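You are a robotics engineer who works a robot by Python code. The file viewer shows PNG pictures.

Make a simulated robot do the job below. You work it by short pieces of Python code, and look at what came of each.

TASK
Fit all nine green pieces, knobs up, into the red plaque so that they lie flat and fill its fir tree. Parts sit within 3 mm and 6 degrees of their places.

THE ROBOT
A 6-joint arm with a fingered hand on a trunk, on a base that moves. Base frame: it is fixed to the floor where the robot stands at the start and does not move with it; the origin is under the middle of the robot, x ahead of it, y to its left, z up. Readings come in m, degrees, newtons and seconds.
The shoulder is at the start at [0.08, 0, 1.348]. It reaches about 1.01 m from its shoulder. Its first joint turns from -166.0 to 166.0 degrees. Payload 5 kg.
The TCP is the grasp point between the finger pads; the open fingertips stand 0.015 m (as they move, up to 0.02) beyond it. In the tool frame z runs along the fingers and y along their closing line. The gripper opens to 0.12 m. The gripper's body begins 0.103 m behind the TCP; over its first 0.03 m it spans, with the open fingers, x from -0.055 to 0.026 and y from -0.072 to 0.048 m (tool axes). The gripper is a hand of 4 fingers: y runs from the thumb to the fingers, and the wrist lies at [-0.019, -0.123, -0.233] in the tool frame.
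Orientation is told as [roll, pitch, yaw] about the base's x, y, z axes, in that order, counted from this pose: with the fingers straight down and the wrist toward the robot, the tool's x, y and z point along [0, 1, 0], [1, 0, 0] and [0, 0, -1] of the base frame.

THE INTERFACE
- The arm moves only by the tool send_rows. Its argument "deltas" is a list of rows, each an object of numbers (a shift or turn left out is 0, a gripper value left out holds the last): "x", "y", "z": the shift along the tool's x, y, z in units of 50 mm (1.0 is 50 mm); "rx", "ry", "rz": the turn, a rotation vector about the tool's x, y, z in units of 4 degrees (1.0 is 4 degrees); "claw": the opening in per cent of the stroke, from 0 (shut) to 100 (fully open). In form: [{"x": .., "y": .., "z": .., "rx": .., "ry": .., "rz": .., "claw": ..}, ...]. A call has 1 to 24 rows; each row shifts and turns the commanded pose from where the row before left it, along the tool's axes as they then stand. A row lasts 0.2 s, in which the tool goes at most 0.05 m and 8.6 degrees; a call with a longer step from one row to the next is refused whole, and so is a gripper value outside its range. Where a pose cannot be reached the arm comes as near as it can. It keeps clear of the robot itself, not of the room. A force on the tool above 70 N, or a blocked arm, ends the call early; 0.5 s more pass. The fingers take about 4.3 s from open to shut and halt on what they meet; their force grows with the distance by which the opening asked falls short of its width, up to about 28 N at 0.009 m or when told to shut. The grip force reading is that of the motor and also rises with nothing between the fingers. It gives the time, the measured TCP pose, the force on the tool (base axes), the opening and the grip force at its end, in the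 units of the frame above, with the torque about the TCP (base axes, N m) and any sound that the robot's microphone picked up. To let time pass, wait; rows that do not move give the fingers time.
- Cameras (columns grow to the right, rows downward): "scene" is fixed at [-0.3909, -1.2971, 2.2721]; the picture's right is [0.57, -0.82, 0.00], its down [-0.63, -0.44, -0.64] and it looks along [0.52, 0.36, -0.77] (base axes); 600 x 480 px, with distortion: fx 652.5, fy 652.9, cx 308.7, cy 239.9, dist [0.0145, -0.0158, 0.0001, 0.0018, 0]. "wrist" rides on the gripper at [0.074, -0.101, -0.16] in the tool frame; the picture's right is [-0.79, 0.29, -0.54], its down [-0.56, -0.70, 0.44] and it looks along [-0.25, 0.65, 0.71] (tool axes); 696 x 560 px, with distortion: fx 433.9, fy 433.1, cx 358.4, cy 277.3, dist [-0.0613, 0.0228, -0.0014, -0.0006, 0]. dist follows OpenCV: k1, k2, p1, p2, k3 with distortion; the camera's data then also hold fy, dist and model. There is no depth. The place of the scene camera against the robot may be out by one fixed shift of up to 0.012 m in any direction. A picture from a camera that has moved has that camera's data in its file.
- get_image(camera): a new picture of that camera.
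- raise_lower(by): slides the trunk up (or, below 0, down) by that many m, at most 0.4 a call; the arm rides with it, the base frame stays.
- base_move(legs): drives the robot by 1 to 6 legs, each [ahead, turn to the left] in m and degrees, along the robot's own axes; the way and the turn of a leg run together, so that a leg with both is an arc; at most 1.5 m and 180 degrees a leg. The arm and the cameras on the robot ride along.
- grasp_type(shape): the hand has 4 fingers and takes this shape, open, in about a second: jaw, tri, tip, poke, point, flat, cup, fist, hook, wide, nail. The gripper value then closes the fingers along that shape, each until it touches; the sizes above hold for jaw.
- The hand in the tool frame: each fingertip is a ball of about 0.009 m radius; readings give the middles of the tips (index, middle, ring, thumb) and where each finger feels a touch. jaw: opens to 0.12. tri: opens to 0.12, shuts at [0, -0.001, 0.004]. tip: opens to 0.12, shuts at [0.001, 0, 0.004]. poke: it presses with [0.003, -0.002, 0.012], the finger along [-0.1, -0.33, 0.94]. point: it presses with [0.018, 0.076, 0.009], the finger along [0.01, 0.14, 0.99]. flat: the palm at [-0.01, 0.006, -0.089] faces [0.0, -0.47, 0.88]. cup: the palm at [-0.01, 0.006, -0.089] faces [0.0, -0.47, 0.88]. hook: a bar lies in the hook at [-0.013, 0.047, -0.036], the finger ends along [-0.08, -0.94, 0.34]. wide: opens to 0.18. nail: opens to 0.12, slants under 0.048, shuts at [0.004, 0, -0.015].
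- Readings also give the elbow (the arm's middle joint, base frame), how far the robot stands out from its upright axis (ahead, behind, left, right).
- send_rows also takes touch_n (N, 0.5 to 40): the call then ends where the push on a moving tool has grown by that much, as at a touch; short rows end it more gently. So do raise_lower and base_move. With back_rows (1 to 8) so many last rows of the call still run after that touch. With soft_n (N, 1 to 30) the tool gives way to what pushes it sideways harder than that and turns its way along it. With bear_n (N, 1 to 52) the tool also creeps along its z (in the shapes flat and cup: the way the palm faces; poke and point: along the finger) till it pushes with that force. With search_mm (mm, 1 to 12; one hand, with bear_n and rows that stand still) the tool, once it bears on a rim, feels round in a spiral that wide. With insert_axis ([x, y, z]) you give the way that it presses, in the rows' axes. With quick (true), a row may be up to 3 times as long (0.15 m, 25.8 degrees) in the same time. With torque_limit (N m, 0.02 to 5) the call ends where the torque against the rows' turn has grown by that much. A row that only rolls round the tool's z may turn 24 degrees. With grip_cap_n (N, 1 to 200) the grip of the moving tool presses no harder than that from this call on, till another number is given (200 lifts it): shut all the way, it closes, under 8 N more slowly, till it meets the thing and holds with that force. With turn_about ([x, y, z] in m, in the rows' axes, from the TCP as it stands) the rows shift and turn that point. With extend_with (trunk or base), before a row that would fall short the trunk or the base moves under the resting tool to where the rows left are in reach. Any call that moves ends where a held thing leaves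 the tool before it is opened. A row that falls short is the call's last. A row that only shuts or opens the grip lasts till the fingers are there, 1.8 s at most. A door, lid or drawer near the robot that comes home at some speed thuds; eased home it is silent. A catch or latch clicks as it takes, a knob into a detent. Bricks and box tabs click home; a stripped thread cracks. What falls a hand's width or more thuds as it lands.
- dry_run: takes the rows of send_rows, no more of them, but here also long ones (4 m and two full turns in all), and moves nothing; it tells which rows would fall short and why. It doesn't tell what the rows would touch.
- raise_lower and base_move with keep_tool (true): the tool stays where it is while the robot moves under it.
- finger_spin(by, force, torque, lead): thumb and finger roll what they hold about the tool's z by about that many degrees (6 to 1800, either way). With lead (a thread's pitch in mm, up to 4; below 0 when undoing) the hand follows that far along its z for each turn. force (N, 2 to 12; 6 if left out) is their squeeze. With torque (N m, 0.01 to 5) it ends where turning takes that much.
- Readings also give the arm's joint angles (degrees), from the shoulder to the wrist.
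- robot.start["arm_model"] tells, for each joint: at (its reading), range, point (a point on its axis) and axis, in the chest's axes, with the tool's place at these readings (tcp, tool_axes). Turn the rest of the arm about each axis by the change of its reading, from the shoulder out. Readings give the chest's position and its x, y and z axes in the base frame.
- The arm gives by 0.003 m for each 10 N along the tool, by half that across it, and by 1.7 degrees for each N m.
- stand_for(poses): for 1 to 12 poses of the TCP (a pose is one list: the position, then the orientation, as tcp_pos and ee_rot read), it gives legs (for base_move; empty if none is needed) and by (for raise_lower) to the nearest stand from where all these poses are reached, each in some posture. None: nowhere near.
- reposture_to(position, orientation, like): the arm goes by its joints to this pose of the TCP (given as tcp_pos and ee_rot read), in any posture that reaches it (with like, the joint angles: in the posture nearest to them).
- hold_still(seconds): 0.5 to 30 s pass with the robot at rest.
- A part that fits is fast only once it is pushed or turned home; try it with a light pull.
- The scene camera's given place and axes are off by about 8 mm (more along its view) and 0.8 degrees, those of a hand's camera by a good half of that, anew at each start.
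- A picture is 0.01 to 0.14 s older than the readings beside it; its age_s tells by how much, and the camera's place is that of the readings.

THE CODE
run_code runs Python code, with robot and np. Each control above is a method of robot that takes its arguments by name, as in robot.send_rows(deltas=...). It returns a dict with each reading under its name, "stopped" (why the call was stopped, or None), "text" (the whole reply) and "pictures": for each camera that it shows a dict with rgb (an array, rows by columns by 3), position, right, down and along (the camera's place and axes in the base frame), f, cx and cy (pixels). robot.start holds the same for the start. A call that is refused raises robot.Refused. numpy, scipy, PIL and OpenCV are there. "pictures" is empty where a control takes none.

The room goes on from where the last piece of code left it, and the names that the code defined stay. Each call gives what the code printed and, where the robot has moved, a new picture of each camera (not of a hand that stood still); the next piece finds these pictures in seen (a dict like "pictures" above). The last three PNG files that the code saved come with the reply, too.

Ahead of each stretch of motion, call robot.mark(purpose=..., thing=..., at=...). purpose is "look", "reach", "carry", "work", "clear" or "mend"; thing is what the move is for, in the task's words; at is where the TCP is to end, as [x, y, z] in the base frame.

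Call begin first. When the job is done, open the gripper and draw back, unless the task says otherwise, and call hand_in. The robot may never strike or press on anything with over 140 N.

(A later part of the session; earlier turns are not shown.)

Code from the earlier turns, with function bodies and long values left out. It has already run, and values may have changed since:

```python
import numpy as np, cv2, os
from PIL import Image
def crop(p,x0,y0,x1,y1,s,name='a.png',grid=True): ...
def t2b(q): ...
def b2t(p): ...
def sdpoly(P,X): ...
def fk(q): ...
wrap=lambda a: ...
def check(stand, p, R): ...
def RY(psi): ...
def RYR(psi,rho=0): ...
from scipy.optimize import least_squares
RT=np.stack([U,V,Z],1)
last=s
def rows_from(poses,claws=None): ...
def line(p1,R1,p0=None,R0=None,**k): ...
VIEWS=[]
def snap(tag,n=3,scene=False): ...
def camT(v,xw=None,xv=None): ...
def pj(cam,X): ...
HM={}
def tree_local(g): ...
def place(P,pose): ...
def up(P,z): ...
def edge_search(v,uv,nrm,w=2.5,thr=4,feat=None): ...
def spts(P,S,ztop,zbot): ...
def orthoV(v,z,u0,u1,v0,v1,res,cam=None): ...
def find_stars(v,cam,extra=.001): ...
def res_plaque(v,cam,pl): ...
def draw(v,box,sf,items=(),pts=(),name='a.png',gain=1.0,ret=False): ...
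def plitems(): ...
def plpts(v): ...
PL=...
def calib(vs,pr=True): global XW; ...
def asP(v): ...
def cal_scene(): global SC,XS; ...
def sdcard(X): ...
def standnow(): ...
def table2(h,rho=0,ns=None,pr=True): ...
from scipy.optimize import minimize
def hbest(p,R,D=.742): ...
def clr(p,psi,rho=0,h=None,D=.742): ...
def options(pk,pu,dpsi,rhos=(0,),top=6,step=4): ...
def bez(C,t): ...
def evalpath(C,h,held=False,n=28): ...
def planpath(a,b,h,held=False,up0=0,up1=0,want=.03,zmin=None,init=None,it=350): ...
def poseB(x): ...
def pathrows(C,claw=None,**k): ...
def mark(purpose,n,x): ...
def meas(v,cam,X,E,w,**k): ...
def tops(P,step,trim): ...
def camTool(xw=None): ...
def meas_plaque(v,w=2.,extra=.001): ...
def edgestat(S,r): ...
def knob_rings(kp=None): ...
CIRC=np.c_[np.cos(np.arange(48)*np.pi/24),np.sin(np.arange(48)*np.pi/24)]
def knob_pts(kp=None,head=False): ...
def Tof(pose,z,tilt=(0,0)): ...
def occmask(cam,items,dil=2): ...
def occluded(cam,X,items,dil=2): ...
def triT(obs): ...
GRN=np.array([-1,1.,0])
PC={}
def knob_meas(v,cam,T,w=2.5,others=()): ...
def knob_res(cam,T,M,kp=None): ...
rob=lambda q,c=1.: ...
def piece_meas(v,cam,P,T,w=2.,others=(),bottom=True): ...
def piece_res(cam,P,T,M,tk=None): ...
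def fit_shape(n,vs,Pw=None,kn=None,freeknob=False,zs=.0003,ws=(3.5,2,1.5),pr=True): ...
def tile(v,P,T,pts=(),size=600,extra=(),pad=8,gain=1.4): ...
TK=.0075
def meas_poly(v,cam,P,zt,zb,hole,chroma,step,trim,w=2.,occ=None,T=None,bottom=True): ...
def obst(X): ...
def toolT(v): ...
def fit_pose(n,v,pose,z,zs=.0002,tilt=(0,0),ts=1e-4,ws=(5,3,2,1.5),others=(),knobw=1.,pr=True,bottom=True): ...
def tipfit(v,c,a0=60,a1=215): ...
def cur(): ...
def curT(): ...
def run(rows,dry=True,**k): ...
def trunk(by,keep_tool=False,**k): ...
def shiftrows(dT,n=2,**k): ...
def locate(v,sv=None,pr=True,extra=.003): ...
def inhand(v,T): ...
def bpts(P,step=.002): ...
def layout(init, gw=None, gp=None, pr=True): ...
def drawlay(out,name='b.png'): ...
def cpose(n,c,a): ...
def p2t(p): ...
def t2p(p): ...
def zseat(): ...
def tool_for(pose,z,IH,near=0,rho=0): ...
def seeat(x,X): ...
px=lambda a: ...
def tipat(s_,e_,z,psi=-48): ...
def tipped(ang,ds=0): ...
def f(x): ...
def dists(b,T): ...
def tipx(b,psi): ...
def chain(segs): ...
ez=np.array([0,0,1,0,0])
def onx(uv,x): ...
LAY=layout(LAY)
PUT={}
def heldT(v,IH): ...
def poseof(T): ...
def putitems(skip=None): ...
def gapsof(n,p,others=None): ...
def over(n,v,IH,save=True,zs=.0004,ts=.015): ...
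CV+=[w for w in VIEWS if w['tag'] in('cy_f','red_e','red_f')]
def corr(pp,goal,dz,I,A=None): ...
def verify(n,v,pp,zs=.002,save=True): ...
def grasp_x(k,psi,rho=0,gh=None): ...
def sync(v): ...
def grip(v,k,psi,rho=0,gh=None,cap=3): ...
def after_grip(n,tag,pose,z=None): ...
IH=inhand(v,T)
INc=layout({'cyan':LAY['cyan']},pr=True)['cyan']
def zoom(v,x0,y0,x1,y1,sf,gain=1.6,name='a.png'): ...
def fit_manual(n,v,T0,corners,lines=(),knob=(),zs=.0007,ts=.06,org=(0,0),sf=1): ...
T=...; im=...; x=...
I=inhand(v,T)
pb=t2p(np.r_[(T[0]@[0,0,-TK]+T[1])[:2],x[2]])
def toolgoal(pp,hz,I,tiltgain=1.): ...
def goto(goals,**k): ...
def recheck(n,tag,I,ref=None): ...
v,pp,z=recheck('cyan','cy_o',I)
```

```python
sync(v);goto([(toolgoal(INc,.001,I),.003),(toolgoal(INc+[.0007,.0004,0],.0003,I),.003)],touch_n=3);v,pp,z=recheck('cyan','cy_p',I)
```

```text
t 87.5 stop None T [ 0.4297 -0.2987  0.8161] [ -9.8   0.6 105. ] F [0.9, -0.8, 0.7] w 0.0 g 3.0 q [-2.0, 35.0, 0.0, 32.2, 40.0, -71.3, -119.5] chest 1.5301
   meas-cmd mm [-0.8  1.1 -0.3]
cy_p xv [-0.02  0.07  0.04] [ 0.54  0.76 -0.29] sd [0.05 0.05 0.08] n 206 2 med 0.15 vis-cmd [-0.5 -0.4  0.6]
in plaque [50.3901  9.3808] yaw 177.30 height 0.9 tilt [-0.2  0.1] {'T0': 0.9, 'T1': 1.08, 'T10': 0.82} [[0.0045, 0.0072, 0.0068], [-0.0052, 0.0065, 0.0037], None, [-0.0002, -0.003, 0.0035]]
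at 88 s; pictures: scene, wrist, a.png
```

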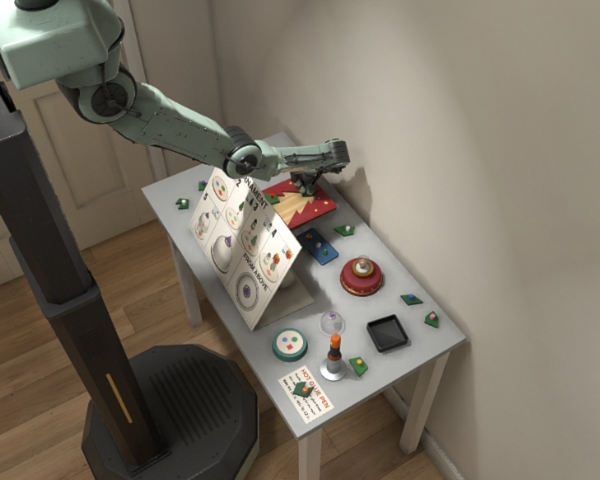

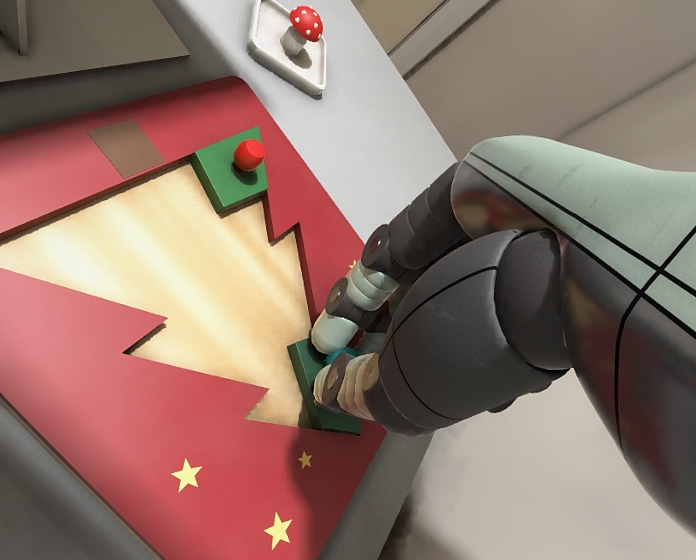

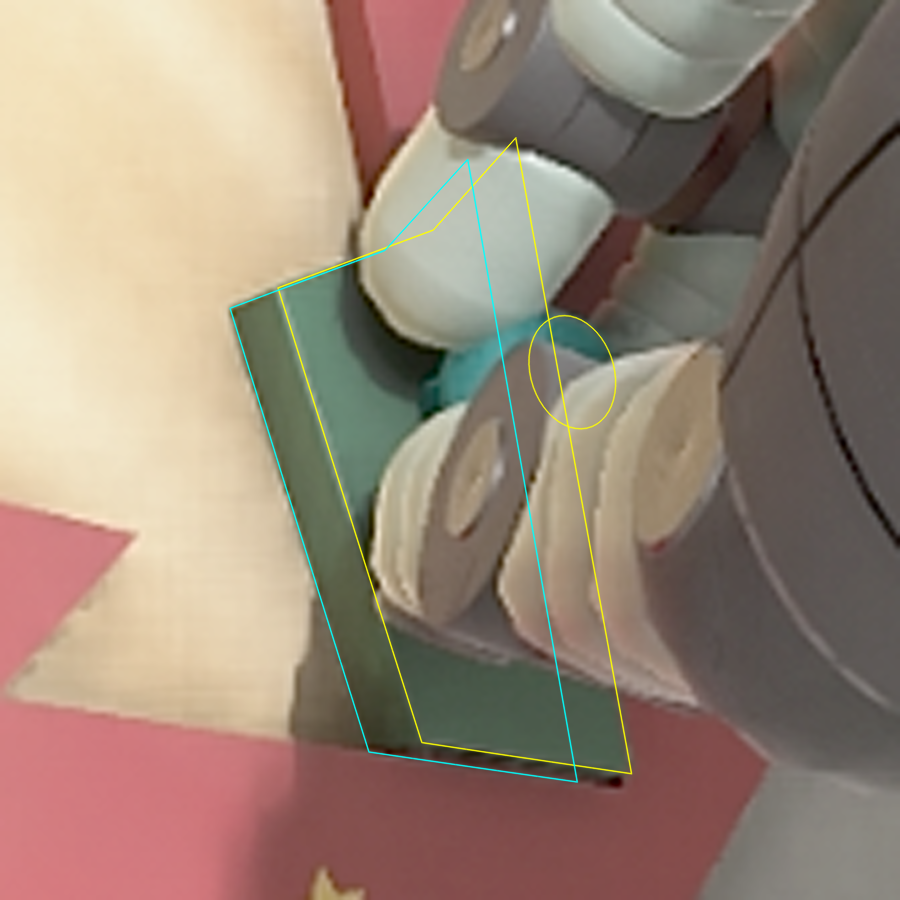

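```python
CV+=[w for w in VIEWS if w['tag'] in('cy_k','cy_n')]
calib(CV);ZP=PL['z']-.008;ZT=ZP-TK
for w in CV: meas_plaque(w)
fit_shape('white',CV[:5]);LAY=layout(LAY)
goal=p2t(LAY['white']);k=PC['white']['pose']
for rho in(0,-5,-10,5):options(k[:2],goal[:2],np.degrees(goal[2]),rhos=(rho,),top=3,step=3)
print([(psi,round(clr([*k[:2],ZP+.016],psi)[0]*1000)) for psi in range(-110,120,10)])
print([(psi,round(clr([*goal[:2],zseat()+.016],psi)[0]*1000)) for psi in range(-150,180,10)])
```

```text
cost 129.70270772422424 2255 XW [ 0.8071 -0.0464 -0.0912] [6.346  4.8366 3.3061] sd [0.0838 0.0692 0.0955] [0.7357 0.6119 0.8776]
pose [ 0.3796 -0.3045  0.0047] z 0.7976723478761026 sd [0.0003 0.0002 0.0022 0.0012] dp 0.005888143320706823 g [ 0.0874  0.0368 -0.0132 -0.0682  0.0385  0.0206  0.0565  0.0346  0.0745  0.1     0.09  ]
   stand [-0.09 -0.   -0.04] [-0.28 -0.87 -0.44] med 0.31 6
   cy_a [ 0.02  0.02 -0.01] [ 0.04  0.44 -0.38] med 0.13 6
   cy_b [-0.04 -0.01 -0.01] [-0.39  0.81  0.1 ] med 0.12 6
   cy_c [-0.03  0.05  0.1 ] [-0.03 -1.03  0.8 ] med 0.16 6
   cy_d [0.08 0.   0.04] [ 0.34  0.57 -0.1 ] med 0.14 6
   cy_e [-0.01  0.04  0.  ] [-0.17  0.16  0.43] med 0.11 2
   cy_f [-0.02 -0.06  0.06] [ 1.11  0.02 -0.58] med 0.11 3
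   red_e [ 0.02 -0.02 -0.03] [ 0.07  0.97 -0.18] med 0.12 0
   red_f [-0.01 -0.02  0.02] [-0.58 -0.12  0.56] med 0.12 0
   cy_k [ 0.03  0.09 -0.06] [ 0.22 -0.34  0.5 ] med 0.15 3
   cy_n [-0.01  0.03  0.  ] [-0.33 -0.62 -0.71] med 0.12 2
white knob [ 0.4571 -0.4861] z 0.7895 tk 0.0075  area 1355 <61> 36.9 <309> 18.8 <50> 36.5 <63> 39.9 <125> 29.5 <112> 28.4 off [[-0.3, 0.1], [-0.1, -0.0], [-0.2, -0.0], [-0.1, 0.1], [0.0, 0.0]]
gap wall 0.99 piece 0.44
cyan2-white3 0.5 0.4; cyan0-T8 1.0 0.9; cyan3-T10 1.0 1.0; cyan4-T9 1.0 1.0; white0-T1 0.9 1.0; white1-T0 1.2 0.7; white2-T10 1.0 1.0; red0-T4 1.0 1.0; red3-T5 0.9 1.0
(14, 0, 57, -74, (14, 'wall', 1.54, 28), (19, 'card', 1.555, 32))
(13, 0, 54, -77, (13, 'wall', 1.547, 28), (25, 'card', 1.554, 28))
(13, 0, 60, -71, (15, 'wall', 1.533, 28), (13, 'card', 1.555, 35))
(20, -5, 63, -68, (20, 'wall', 1.549, 28), (26, 'card', 1.555, 28))
(20, -5, 66, -65, (21, 'wall', 1.542, 28), (20, 'card', 1.555, 31))
(18, -5, 60, -71, (18, 'wall', 1.555, 28), (27, 'card', 1.548, 28))
(26, -10, 69, -62, (27, 'wall', 1.555, 28), (26, 'card', 1.545, 28))
(25, -10, 66, -65, (25, 'wall', 1.555, 32), (28, 'card', 1.538, 28))
(25, -10, 72, -59, (28, 'wall', 1.549, 28), (25, 'card', 1.552, 28))
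(9, 5, 30, -101, (9, 'wall', 1.555, 40), (27, 'card', 1.514, 26))
(9, 5, 33, -98, (9, 'wall', 1.555, 37), (26, 'card', 1.522, 28))
(9, 5, 48, -83, (9, 'wall', 1.539, 28), (19, 'card', 1.555, 30))
[(-110, -52), (-100, -37), (-90, -19), (-80, 1), (-70, 24), (-60, 11), (-50, -1), (-40, -9), (-30, -12), (-20, -16), (-10, -17), (0, -15), (10, -11), (20, -7), (30, 3), (40, 10), (50, 12), (60, 15), (70, 18), (80, 20), (90, 10), (100, -10), (110, -29)]
[(-150, -500), (-140, -500), (-130, -17), (-120, -9), (-110, 3), (-100, 18), (-90, 33), (-80, 30), (-70, 11), (-60, -4), (-50, -13), (-40, -20), (-30, -22), (-20, -27), (-10, -28), (0, -28), (10, -26), (20, -24), (30, -22), (40, -16), (50, -10), (60, -2), (70, 11), (80, 27), (90, 52), (100, 48), (110, 30), (120, 13), (130, -1), (140, -12), (150, -23), (160, -30), (170, -500)]
at 88 s; pictures: b.png
```

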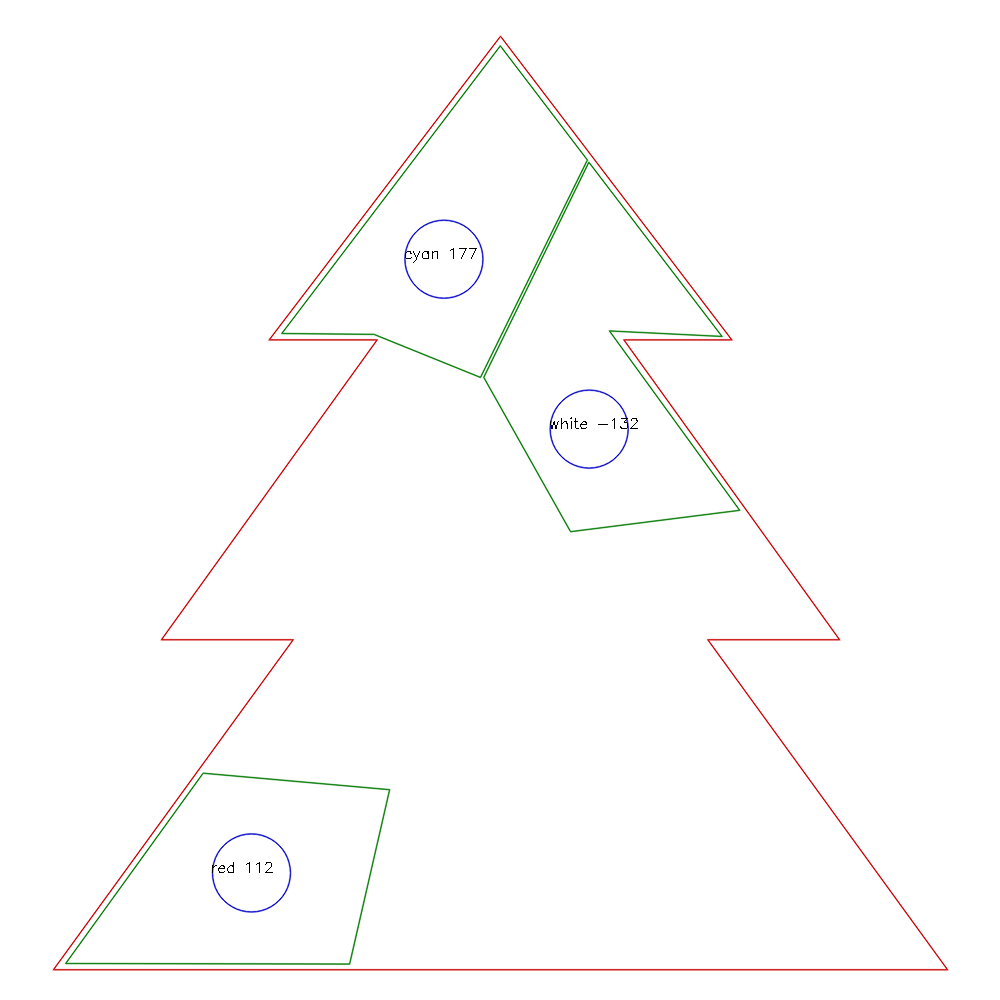

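```python
mark('clear','cyan',curT()+ez*.02)
run(shiftrows([.0005,.0007,-.0007],1)+[dict(),dict(claw=13)],dry=False);print(last.get('touch'))
trunk(1.551-standnow()[3]);v=snap('cy_q');v['mask']=HM['t18']|HM['t0'];im=verify('cyan',v,INc+[.0005,.0005,0]);Image.fromarray(im).save('b.png');sync(v)
G=grasp_x(k[:2],63,-6,.0125);B=G+[-.004,0,.06,0,0]
C,E=planpath(curT(),B,standnow()[3],up0=.02)
if E[:,0].min()>.015 and E[:,1].min()>2:
    mark('reach','white',G);run(pathrows(C,claw=16));v=snap('wh_a',scene=True);v['mask']=HM['t18'];v['items']=putitems();locate(v)
    Image.fromarray(fit_shape('white',CV[:5]+[v])[:,-1200:]).save('a.png')
```

```text
t 89.3 stop None T [ 0.4298 -0.2985  0.8161] [ -9.8   0.6 105. ] F [0.3, 0.3, 0.0] w 0.0151 g 0.1 q [-2.0, 35.2, 0.0, 31.5, 40.1, -70.9, -119.8] chest 1.5301
   meas-cmd mm [-1.1  0.6  0.4]
None
t 90.3 stop None T [ 0.4314 -0.2989  0.836 ] [ -9.8   0.6 105. ] F [-1.0, 0.4, 0.0] w 0.0151 g 0.0 q [-2.0, 35.4, 0.0, 31.1, 40.2, -70.8, -120.0] chest 1.5511
   meas-cmd mm [ 0.5  0.2 -0.6]
cy_q xv [0.01 0.04 0.01] [0.6  0.87 0.03] sd [0.07 0.05 0.08] n 209 3 med 0.13 vis-cmd [-0.1 -0.5 -0.2]
cyan uv [ 0.4295 -0.2954] yaw 177.20 z 0.7992 tilt [-0.  0.] sd [0.06 0.08 0.23 0.1  0.01 0.01] [(0, 0, 4, 0.33), (1, 0, 15, -0.03), (2, 0, 33, -0.03), (3, 0, 5, 0.02)]
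cyan sits at [50.0065  8.9539] yaw 176.93 {'T0': 1.28, 'T1': 0.81, 'T10': 0.54} vs nominal [-0.2 -0.5] -0.5
path: clear 26 mm, joint margin 28, Dmax 0.7418, zmax 0.873, q7 jump 1
t 92.3 stop None T [ 0.4507 -0.4864  0.8661] [-5.9 -0.1 63.3] F [-0.5, 0.3, -0.5] w 0.0171 g 0.0 q [16.7, 24.1, 0.0, 56.3, 37.5, -70.5, -90.1] chest 1.5511
   meas-cmd mm [-0.9  1.  -0.7]
wh_a xv [0.04 0.04 0.03] [-0.55  0.67  0.82] sd [0.18 0.13 0.23] n 218 6 med 0.13 vis-cmd [-0.9  0.3 -0.5]
white knob [ 0.4567 -0.4855] z 0.7894 tk 0.0075  area 1358 <62> 36.7 <307> 18.3 <51> 36.2 <63> 40.1 <124> 29.6 <112> 28.2 off [[-0.0, 0.2], [0.2, 0.0], [0.2, -0.1], [0.2, 0.0], [0.4, -0.0], [0.0, 0.0]]
at 92 s; pictures: scene, wrist, b.png, a.png
```

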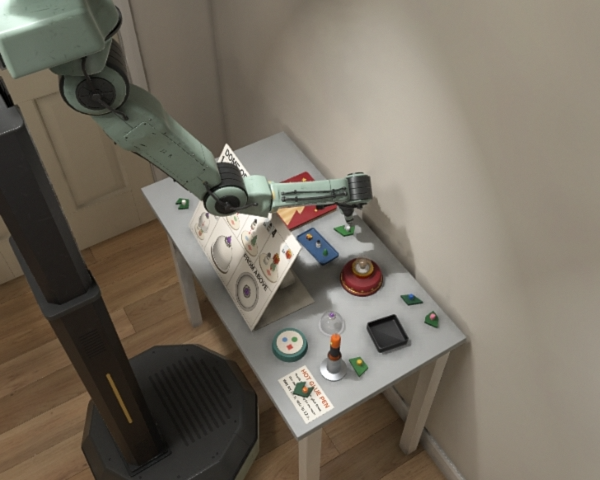

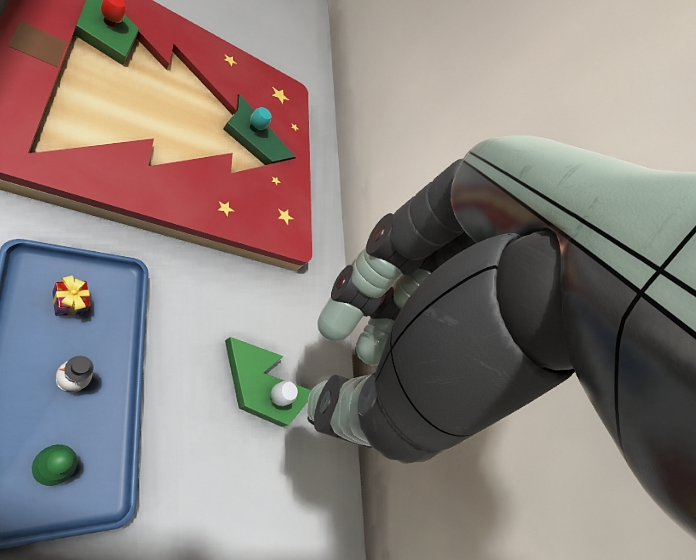

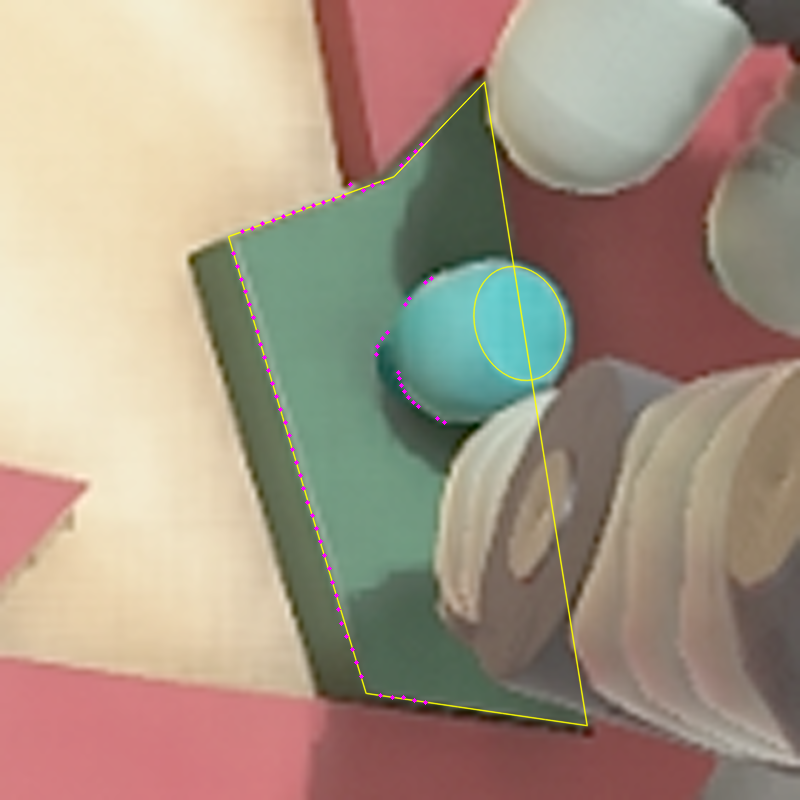

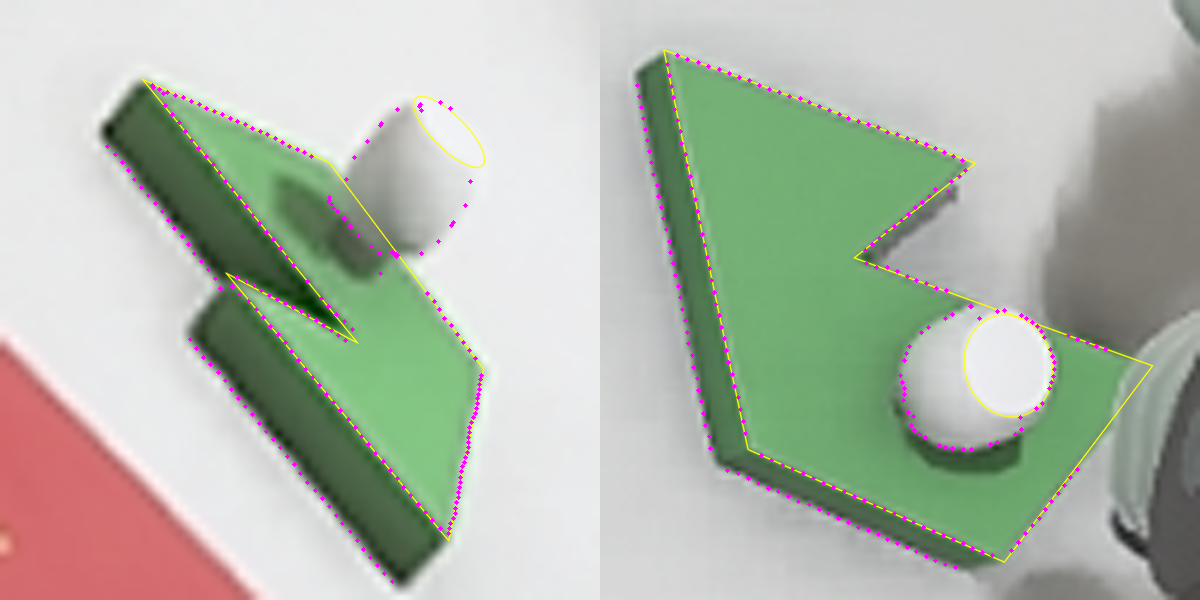

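```python
im=verify('cyan',v,PUT['cyan']);LAY=layout(LAY,pr=False)
def bestfit(n,p0,others=None,cap=.0015,w=0.02):
    Tr=tree_local(PL['g']);oth=[place(PC[m]['P'],p) for m,p in (PUT if others is None else others).items() if m!=n];P=PC[n]['P'];p0=np.array(p0)
    def g(x):
        Q=place(P,p0+x*[1e-3,1e-3,.04]);return 1e3*np.concatenate([-sdpoly(Tr,Q),sdpoly(Q,Tr)]+[np.r_[sdpoly(o,Q),sdpoly(Q,o)] for o in oth])
    o=minimize(lambda y:-y[3]+w*(y[:3]**2).sum(),np.r_[0,0,0,g(np.zeros(3)).min()],constraints=[dict(type='ineq',fun=lambda y:np.r_[g(y[:3])-y[3],cap*1e3-y[3]])],method='SLSQP')
    p=p0+o.x[:3]*[1e-3,1e-3,.04];print(n,'best gap %.2f'%o.x[3],'shift',o.x[:2].round(2),'turn %.1f'%(o.x[2]*2.29),gapsof(n,p,others));return p
INw=bestfit('white',LAY['white'])
k=PC['white']['pose'];grip(v,k,63,-6,.0127);v,IH=after_grip('white','wh_b',k+np.r_[RY(63)[:2,1]*.001,0])
```

```text
wh_a xv [0.04 0.04 0.03] [-0.55  0.67  0.82] sd [0.18 0.13 0.23] n 218 6 med 0.13 vis-cmd [-0.9  0.3 -0.5]
cyan uv [ 0.4296 -0.2953] yaw 177.58 z 0.7992 tilt [ 0. -0.] sd [0.07 0.13 0.21 0.1  0.01 0.01] [(0, 0, 12, 0.19), (1, 0, 15, 0.03), (2, 0, 33, 0.19), (3, 0, 19, 0.02), (4, 0, 33, 0.19)]
cyan sits at [50.09    9.0116] yaw 177.31 {'T0': 1.36, 'T1': 0.82, 'T10': 0.69} vs nominal [-0.1 -0.4] -0.2
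white best gap 0.61 shift [-0.16 -0.57] turn -0.0 {'T8': 0.62, 'T9': 0.61, 'T10': 0.61, 'cyan': 0.61}
clear 0.022180529386632855 D 0.7377570782461038 jm 31.53409825422005
t 95.6 stop None T [ 0.458  -0.4861  0.8075] [-6.   0.  62.9] F [0.5, 0.8, 0.5] w 0.0002 g 2.6 q [16.5, 31.4, 0.0, 33.0, 42.4, -57.9, -100.9] chest 1.5511
   meas-cmd mm [2.8 0.7 0.5]
[[0.0122, 0.0104, 0.0064], [-0.0122, 0.0119, 0.0041], [-0.0331, -0.0072, -0.071], [-0.0009, -0.0104, 0.0038]] [[0.0061, 0.0069, 0.0062], [-0.0049, 0.0077, 0.0041], None, [-0.001, -0.002, 0.0039]]
wh_b xv [-0.    0.01 -0.02] [ 0.92 -0.29  0.88] sd [0.13 0.11 0.17] n 173 5 med 0.14 vis-cmd [ 2.1 -0.5  1.2]
white uv [ 0.4603 -0.4834] yaw 5.08 z 0.7896 tilt [-0.3 -0.1] sd [0.16 0.13 0.32 0.28 0.34 0.42] [(2, 0, 25, -0.03), (3, 0, 33, 0.04), (3, 1, 33, -0.04), (4, 0, 7, -0.06), (4, 1, 10, 0.01)]
in hand [0.0011 0.0048 0.0186]
at 96 s; pictures: scene, wrist, a.png
```

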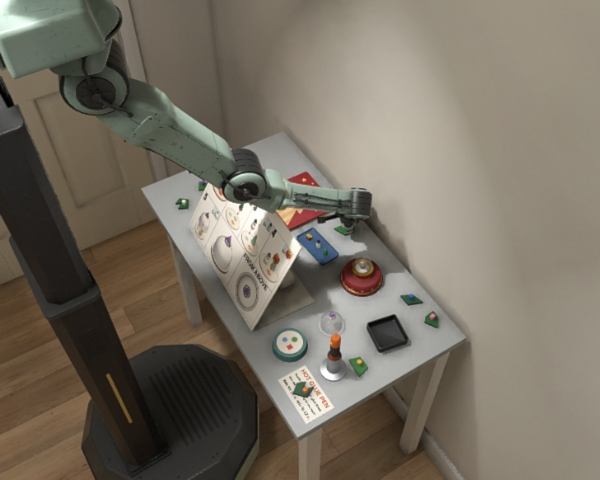

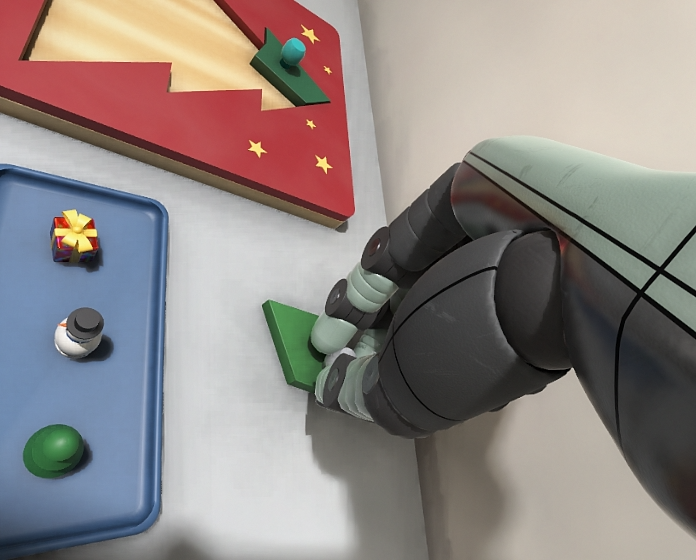

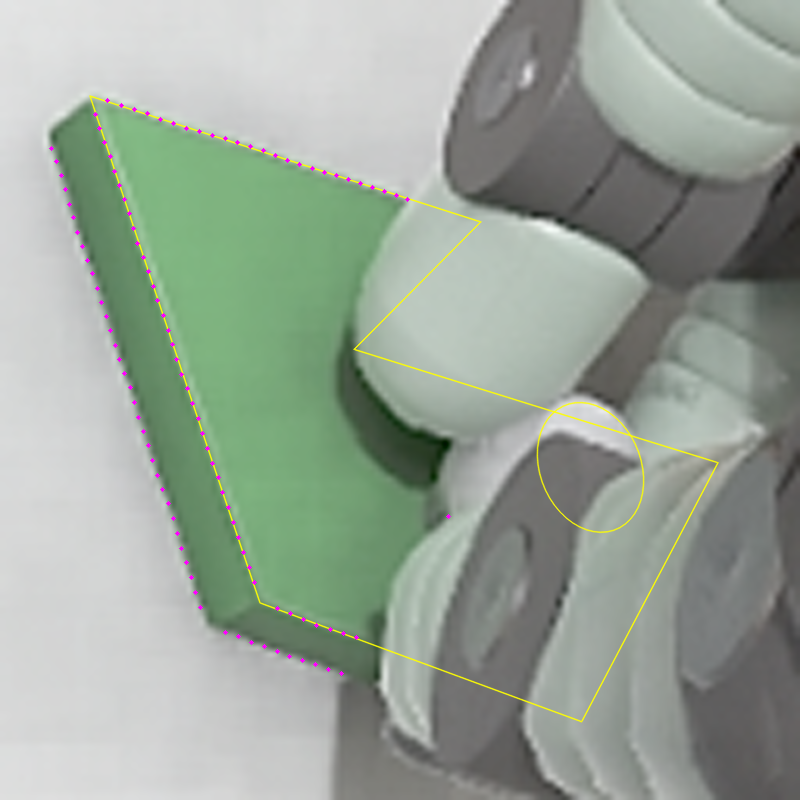

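```python
def carry(n,pp,IH,near,rho,hz=.013,h1=None,want=.028,go=True,zmin=None,up0=.05,up1=.05):
    B=tool_for(p2t(pp),zseat()+hz,IH,near,rho);h=standnow()[3];hb=hbest(B[:3]-[0,0,hz],RYR(B[3],rho),.741);h1=h1 or (h if -.004<hb-h<.008 else hb)
    print(B,'h',h,'->',h1,'best',hb,clr(B[:3]-[0,0,hz],B[3],rho,h=h1),clr(B[:3],B[3],rho,h=h1))
    A=curT()+ez*max(h1-h,0);C,E=planpath(A,B+ez*max(h-h1,0),max(h,h1),True,up0 if h1-h<.03 else 0,up1 if h-h1<.03 else 0,want=want,zmin=zmin or ZT+.085);return dict(n=n,B=B,h=h,h1=h1,C=C,E=E,hz=hz)
def docarry(c,tag,lim=.014):
    assert c['E'][:,0].min()>lim and c['E'][:,1].min()>2
    mark('carry',c['n'],c['B']-ez*c['hz'])
    if c['h1']>c['h']: trunk(c['h1']-c['h']);assert not last['stopped']
    run(pathrows(c['C'],wmax=7.5,vmax=.03));assert not last['stopped']
    if c['h1']<c['h']: trunk(c['h1']-c['h'])
    print(last['fingertips'],last.get('touch'));v=snap(tag,scene=True);v['mask']=HM['t0'];return v
sync(v);c=carry('white',INw,IH,-70,-6);print(np.array([bez(c['C'],t) for t in np.linspace(0,1,11)]))
```

```text
[  0.4013  -0.3154   0.8308 -73.7666  -6.    ] h 1.5511 -> 1.54096668510378 best 1.54096668510378 (np.float64(0.0330258740051243), 'card', 1.541, 29) (np.float64(0.03326914644677846), 'card', 1.541, 30)
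path: clear 20 mm, joint margin 27, Dmax 0.7382, zmax 0.896, q7 jump 7
[[  0.4573  -0.4873   0.8083  62.7733  -5.9653]
 [  0.4499  -0.4871   0.8368  61.6017  -5.9663]
 [  0.4366  -0.4818   0.8648  56.5507  -5.9691]
 [  0.4254  -0.4677   0.885   46.3302  -5.973 ]
 [  0.4195  -0.4448   0.895   30.8502  -5.9776]
 [  0.418   -0.4156   0.8959  11.033   -5.9826]
 [  0.4183  -0.3841   0.8903 -11.3761  -5.9877]
 [  0.4173  -0.3551   0.8816 -33.9968  -5.9923]
 [  0.4128  -0.3326   0.8716 -54.0029  -5.9962]
 [  0.4057  -0.3193   0.8596 -68.3104  -5.999 ]
 [  0.4013  -0.3154   0.8409 -73.7666  -6.    ]]
at 96 s; pictures: none, as the robot has not moved
```

```python
v=docarry(c,'wh_c');pp,z,I=over('white',v,IH,ts=.03)
```

```text
t 100.4 stop None T [ 0.4008 -0.3142  0.8407] [ -5.7  -0.1 -73.7] F [0.0, 0.3, 0.0] w 0.0001 g 2.8 q [-26.5, 31.6, 0.0, 38.8, -35.2, -85.5, 107.5] chest 1.5511
   meas-cmd mm [-0.5  1.2 -0.2]
t 101.2 stop None T [ 0.4009 -0.3144  0.8307] [ -5.7   0.  -73.6] F [0.1, 0.5, -0.1] w 0.0001 g 3.2 q [-26.5, 31.8, 0.0, 38.4, -35.2, -85.3, 107.5] chest 1.542
   meas-cmd mm [-0.4  1.  -0.1]
[[0.0111, 0.0107, 0.0062], [-0.0116, 0.0117, 0.0043], [-0.0328, -0.0078, -0.0721], [-0.0009, -0.0104, 0.0038]] [[0.0049, 0.0075, 0.0059], [-0.0051, 0.0082, 0.0036], None, [-0.0007, -0.0016, 0.004]]
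wh_c xv [ 0.04 -0.04 -0.  ] [ 0.65 -0.09 -1.22] sd [0.06 0.05 0.08] n 138 4 med 0.12 vis-cmd [-1.6  1.1 -0.3]
white uv [ 0.3996 -0.3182] yaw -128.23 z 0.8118 tilt [ 1.2 -1. ] sd [0.16 0.39 0.83 0.4  0.87 1.49] [(2, 0, 25, -0.05), (3, 0, 30, -0.05), (3, 1, 4, 0.51)]
in plaque [ 19.9374 -13.7924] yaw -128.50 height 12.7 gaps {'T8': -4.21, 'T9': -0.81, 'T10': 3.58, 'cyan': -2.43} | slip [-0.48 -1.11  0.05] [ 0.3  1.3 -3.1]
at 101 s; pictures: scene, wrist, a.png
```

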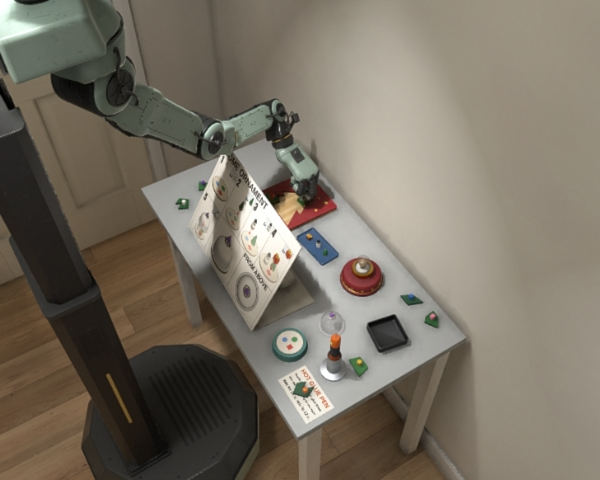

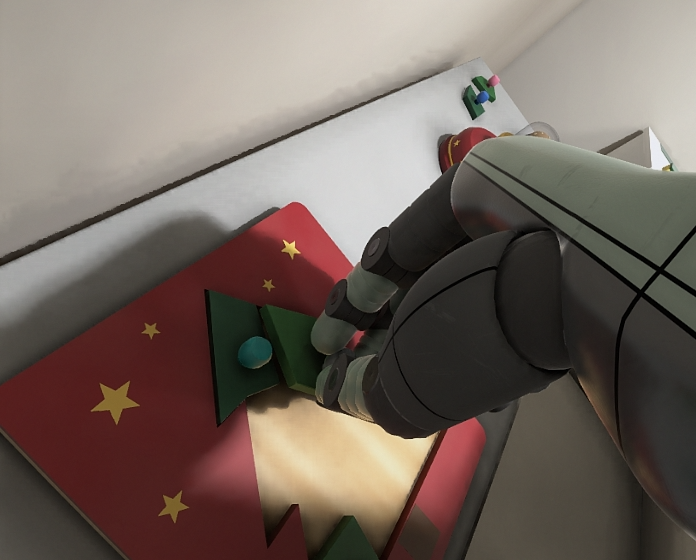

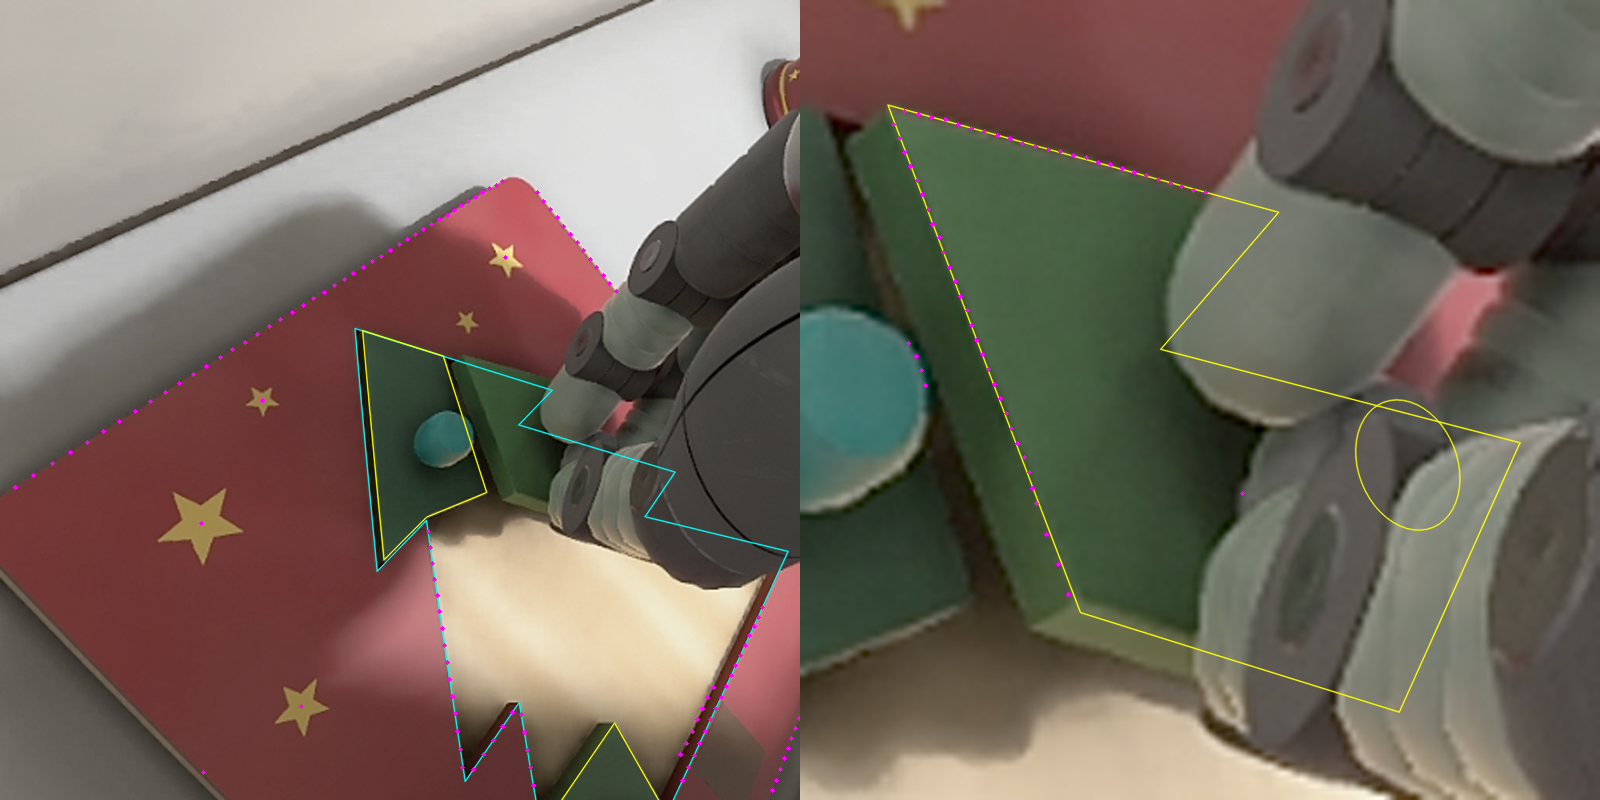

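```python
def piece_meas(v,cam,P,T,w=2.,others=(),bottom=True):
    S=tops(P,.0012,.0015);X,E=spts(P,S,0,-TK);Xb=X-[0,0,TK];N=np.c_[E[:,1],-E[:,0],np.zeros(len(E))]
    X=X@T[0].T+T[1];Xb=Xb@T[0].T+T[1];E=E@T[0].T;N=N@T[0].T
    if 'gam' not in v: v['gam']=dict(lin=(255*(v['rgb']/255.)**.7).astype(np.float32),rgb=v['rgb'])
    g=v['gam'];g['mask']=v['mask']
    m,n,ok=meas(g,cam,X,E,w,thr=2.5);wd=np.abs(((pj(cam,Xb)-pj(cam,X))*n).sum(1));face=((cam[1]-X)*N).sum(1)>0
    # silhouette edges: confirm by greenness to reject shadow borders
    mc,_,okc=meas(g,cam,X,E,w+.5,feat=GRN,thr=2.);m2,ok2,_=edge_search(g,mc,n,1.,thr=2.5);use=~face&okc;m[use]=np.where(ok2[:,None],m2,mc)[use];ok|=use
    ok&=~face|(wd>2.5)|(wd<.7)
    mb,nb,okb=meas(g,cam,Xb,E,min(w,1.5),thr=4);okb&=face&bottom&(wd>.7)
    om=occmask(cam,[(None,T)]+list(others));tm=np.zeros((560,696),np.uint8);cv2.fillPoly(tm,[np.round(pj(cam,up(P,0)@T[0].T+T[1])).astype(np.int32)],1);tm=cv2.erode(tm,np.ones((3,3),np.uint8))
    at=lambda M,X:(lambda q:M[np.clip(q[:,1],0,559),np.clip(q[:,0],0,695)]>0)(np.round(pj(cam,X)).astype(int))
    ok&=~at(om,X);okb&=~at(om,Xb)&~at(tm,Xb);Sb=S.copy();Sb[:,2]=1
    return np.r_[S[ok],Sb[okb]],np.r_[m[ok],mb[okb]],np.r_[n[ok],nb[okb]]
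v0=VIEWS[-2];p,z,tl=poseof(heldT(v0,IH));x,T,im=fit_pose('white',v0,p,ZP,zs=.0003,ts=.01,ws=(2,1.5));IH=inhand(v0,T)
pp,z,I=over('white',v,IH,ts=.03)
T=heldT(v,IH);Image.fromarray(np.hstack([tile(v,PC['white']['P'],T_,size=800,pad=14,gain=1.9,extra=[(up(PC['white']['P'],-TK)@T_[0].T+T_[1],(0,255,255))]) for T_ in(T,heldT(v,I))])).save('b.png')
```

```text
white uv [ 0.4603 -0.4834] yaw 5.07 z 0.7896 tilt [-0.3 -0.2] sd [0.16 0.13 0.32 0.28 0.35 0.42] [(2, 0, 25, -0.04), (3, 0, 33, 0.05), (3, 1, 33, -0.06), (4, 0, 7, -0.05), (4, 1, 11, -0.03)]
wh_c xv [ 0.04 -0.04 -0.  ] [ 0.65 -0.09 -1.22] sd [0.06 0.05 0.08] n 138 4 med 0.12 vis-cmd [-1.6  1.1 -0.3]
white uv [ 0.3996 -0.3189] yaw -129.80 z 0.8116 tilt [1.1 2.3] sd [0.09 0.24 0.44 0.38 0.5  0.64] [(2, 0, 25, -0.08), (3, 0, 33, -0.02), (3, 1, 31, 0.01), (4, 0, 6, -0.13), (4, 1, 10, 0.02)]
in plaque [ 19.9826 -14.4991] yaw -130.07 height 12.5 gaps {'T8': -4.96, 'T9': -1.0, 'T10': 2.99, 'cyan': -0.77} | slip [-0.59 -0.44  0.23] [ 1.4 -1.8 -1.6]
at 101 s; pictures: a.png, b.png
```

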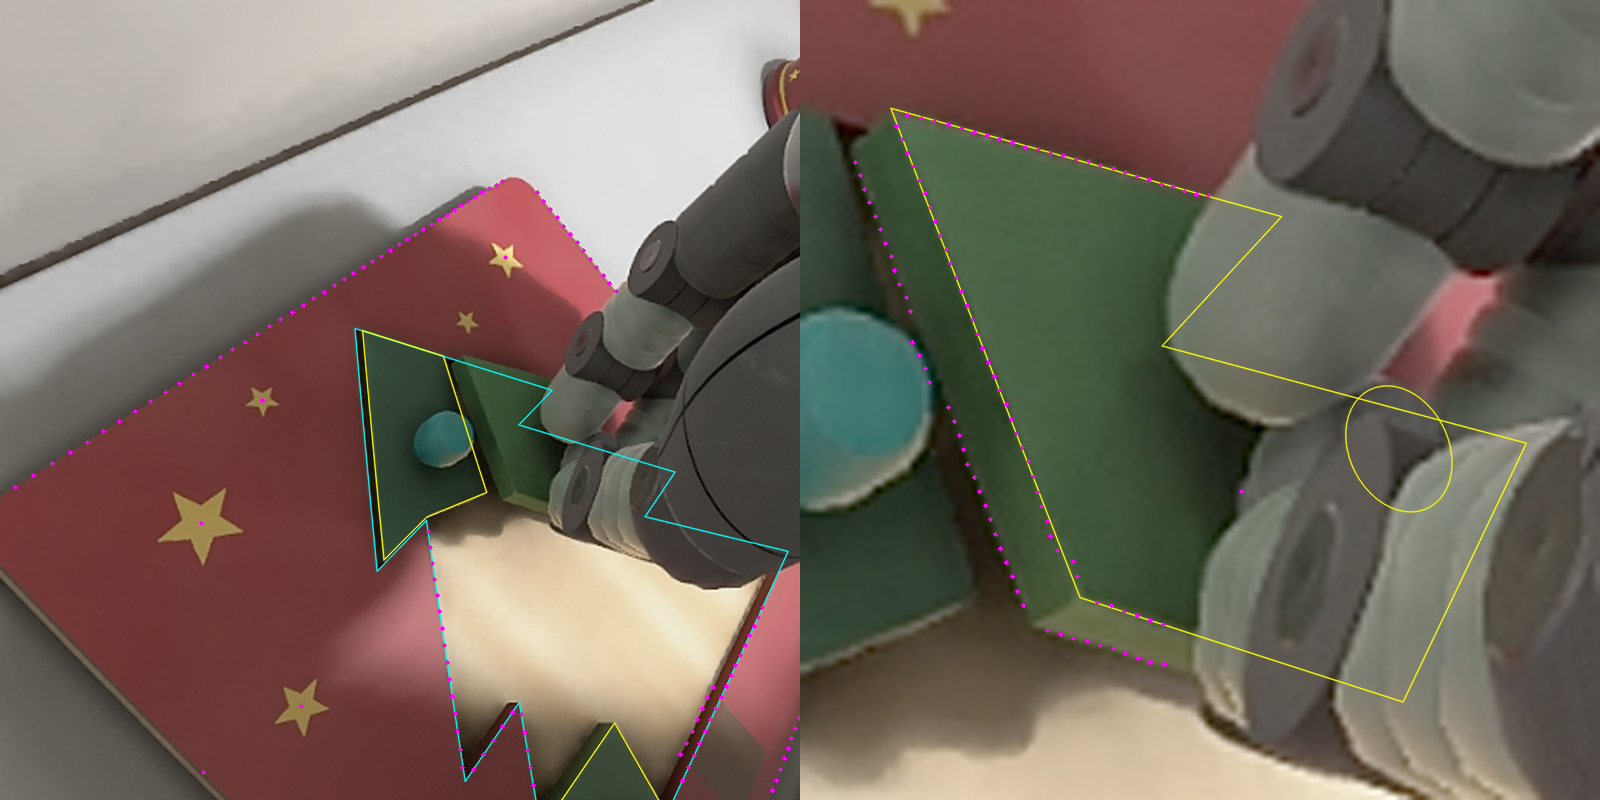

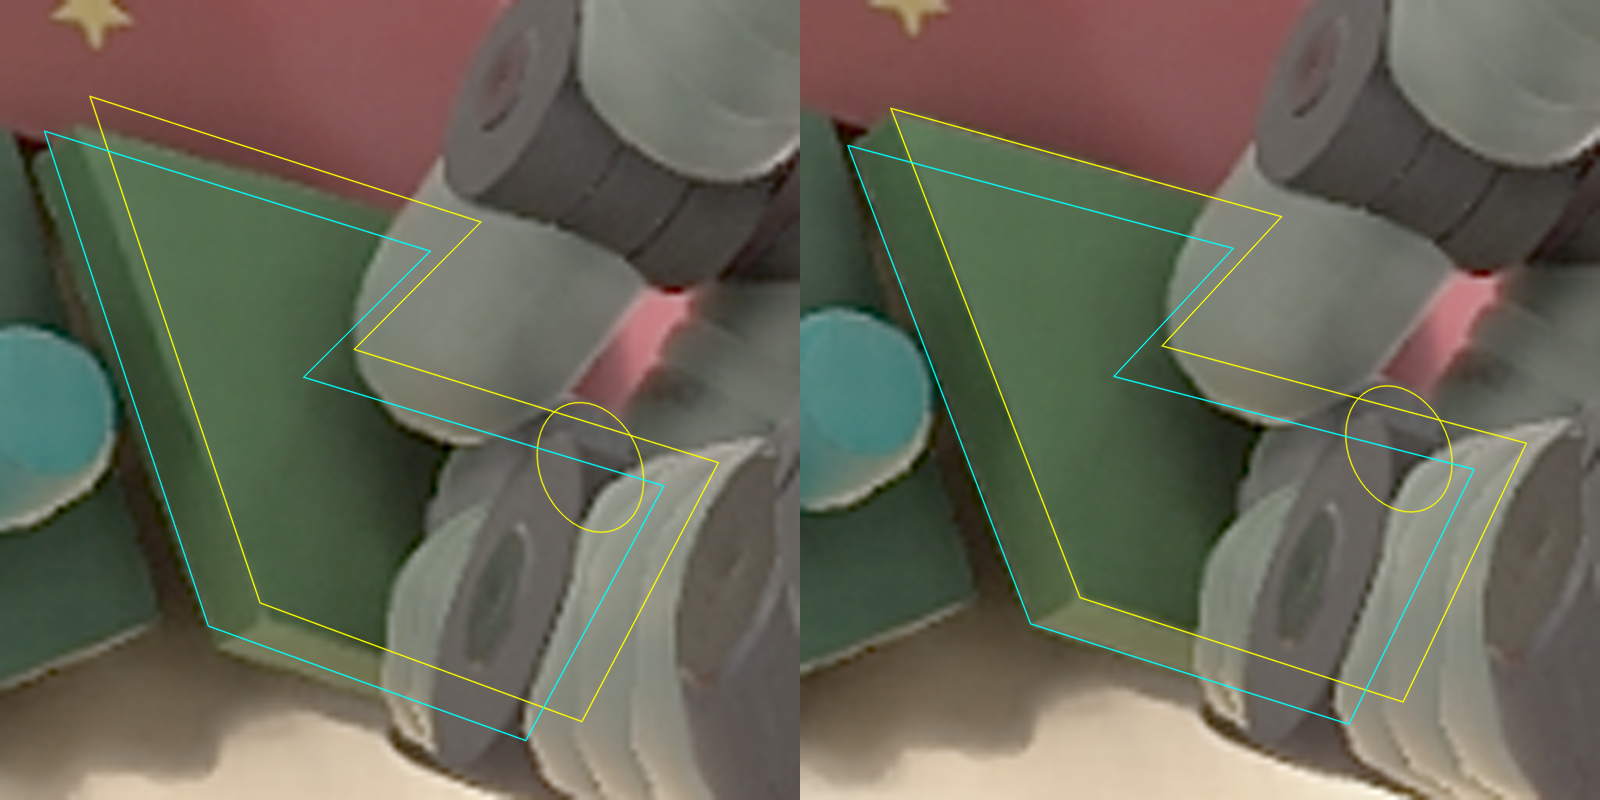

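```python
def look(n,tag,I,ts=.01):
    v=snap(tag);v['mask']=HM['t0'];print(last.get('touch'));return (v,)+over(n,v,I,zs=.0002,ts=ts)
im=verify('cyan',v,PUT['cyan']);INw=bestfit('white',LAY['white']);pp,z,I=over('white',v,I,ts=.03)
sync(v);goto([(toolgoal(INw,.009,I),.004)]);v,pp,z,I=look('white','wh_d',I)
```

```text
wh_c xv [ 0.04 -0.03 -0.  ] [ 0.67 -0.09 -1.23] sd [0.06 0.05 0.08] n 140 5 med 0.12 vis-cmd [-1.6  1.1 -0.3]
cyan uv [ 0.4297 -0.2954] yaw 177.37 z 0.7993 tilt [-0.  0.] sd [0.05 0.07 0.11 0.1  0.01 0.01] [(0, 0, 12, 1.39), (1, 0, 15, 0.97), (2, 0, 22, 0.28), (3, 0, 19, -0.0), (4, 0, 50, 0.12)]
cyan sits at [50.2178  8.8716] yaw 177.10 {'T0': 1.3, 'T1': 0.99, 'T10': 0.42} vs nominal [ 0.  -0.6] -0.4
white best gap 0.56 shift [-0.21 -0.67] turn -0.0 {'T8': 0.57, 'T9': 0.56, 'T10': 0.56, 'cyan': 0.56}
wh_c xv [ 0.04 -0.03 -0.  ] [ 0.67 -0.09 -1.23] sd [0.06 0.05 0.08] n 140 5 med 0.12 vis-cmd [-1.6  1.1 -0.3]
white uv [ 0.3996 -0.319 ] yaw -129.93 z 0.8116 tilt [1.  2.5] sd [0.09 0.24 0.44 0.38 0.5  0.63] [(2, 0, 25, -0.07), (3, 0, 33, -0.01), (3, 1, 30, 0.02), (4, 0, 6, -0.06), (4, 1, 10, 0.04)]
in plaque [ 19.9787 -14.5504] yaw -130.20 height 12.4 gaps {'T8': -4.19, 'T9': -1.03, 'T10': 2.95, 'cyan': -0.78} | slip [-0.02  0.04  0.06] [ 0.  -0.2  0.1]
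t 102.2 stop None T [ 0.402  -0.3165  0.8262] [ -3.5  -1.6 -75. ] F [0.5, -0.2, -0.1] w 0.0001 g 2.9 q [-27.1, 31.8, 0.0, 37.0, -36.7, -84.2, 111.5] chest 1.542
   meas-cmd mm [ 0.8 -1.2 -0.7]
[[0.0053, 0.0071, 0.0063], [-0.0047, 0.008, 0.0034], None, [-0.0015, -0.0018, 0.0039]]
wh_d xv [0.   0.08 0.  ] [ 1.17  1.08 -0.6 ] sd [0.06 0.05 0.08] n 143 4 med 0.09 vis-cmd [-0.4  0.  -0.7]
white uv [ 0.4013 -0.3204] yaw -131.31 z 0.8075 tilt [0.  0.2] sd [0.08 0.15 0.33 0.19 0.37 0.41] [(2, 0, 25, -0.02), (3, 0, 33, -0.01), (3, 1, 32, 0.01), (4, 0, 6, -0.1), (4, 1, 10, 0.09)]
in plaque [ 21.6369 -15.9724] yaw -131.58 height 8.3 gaps {'T8': 0.76, 'T9': 0.15, 'T10': 0.83, 'cyan': 0.69} | slip [-0.03  0.05  0.01] [-0.  -0.1  0. ]
at 102 s; pictures: scene, wrist, a.png
```

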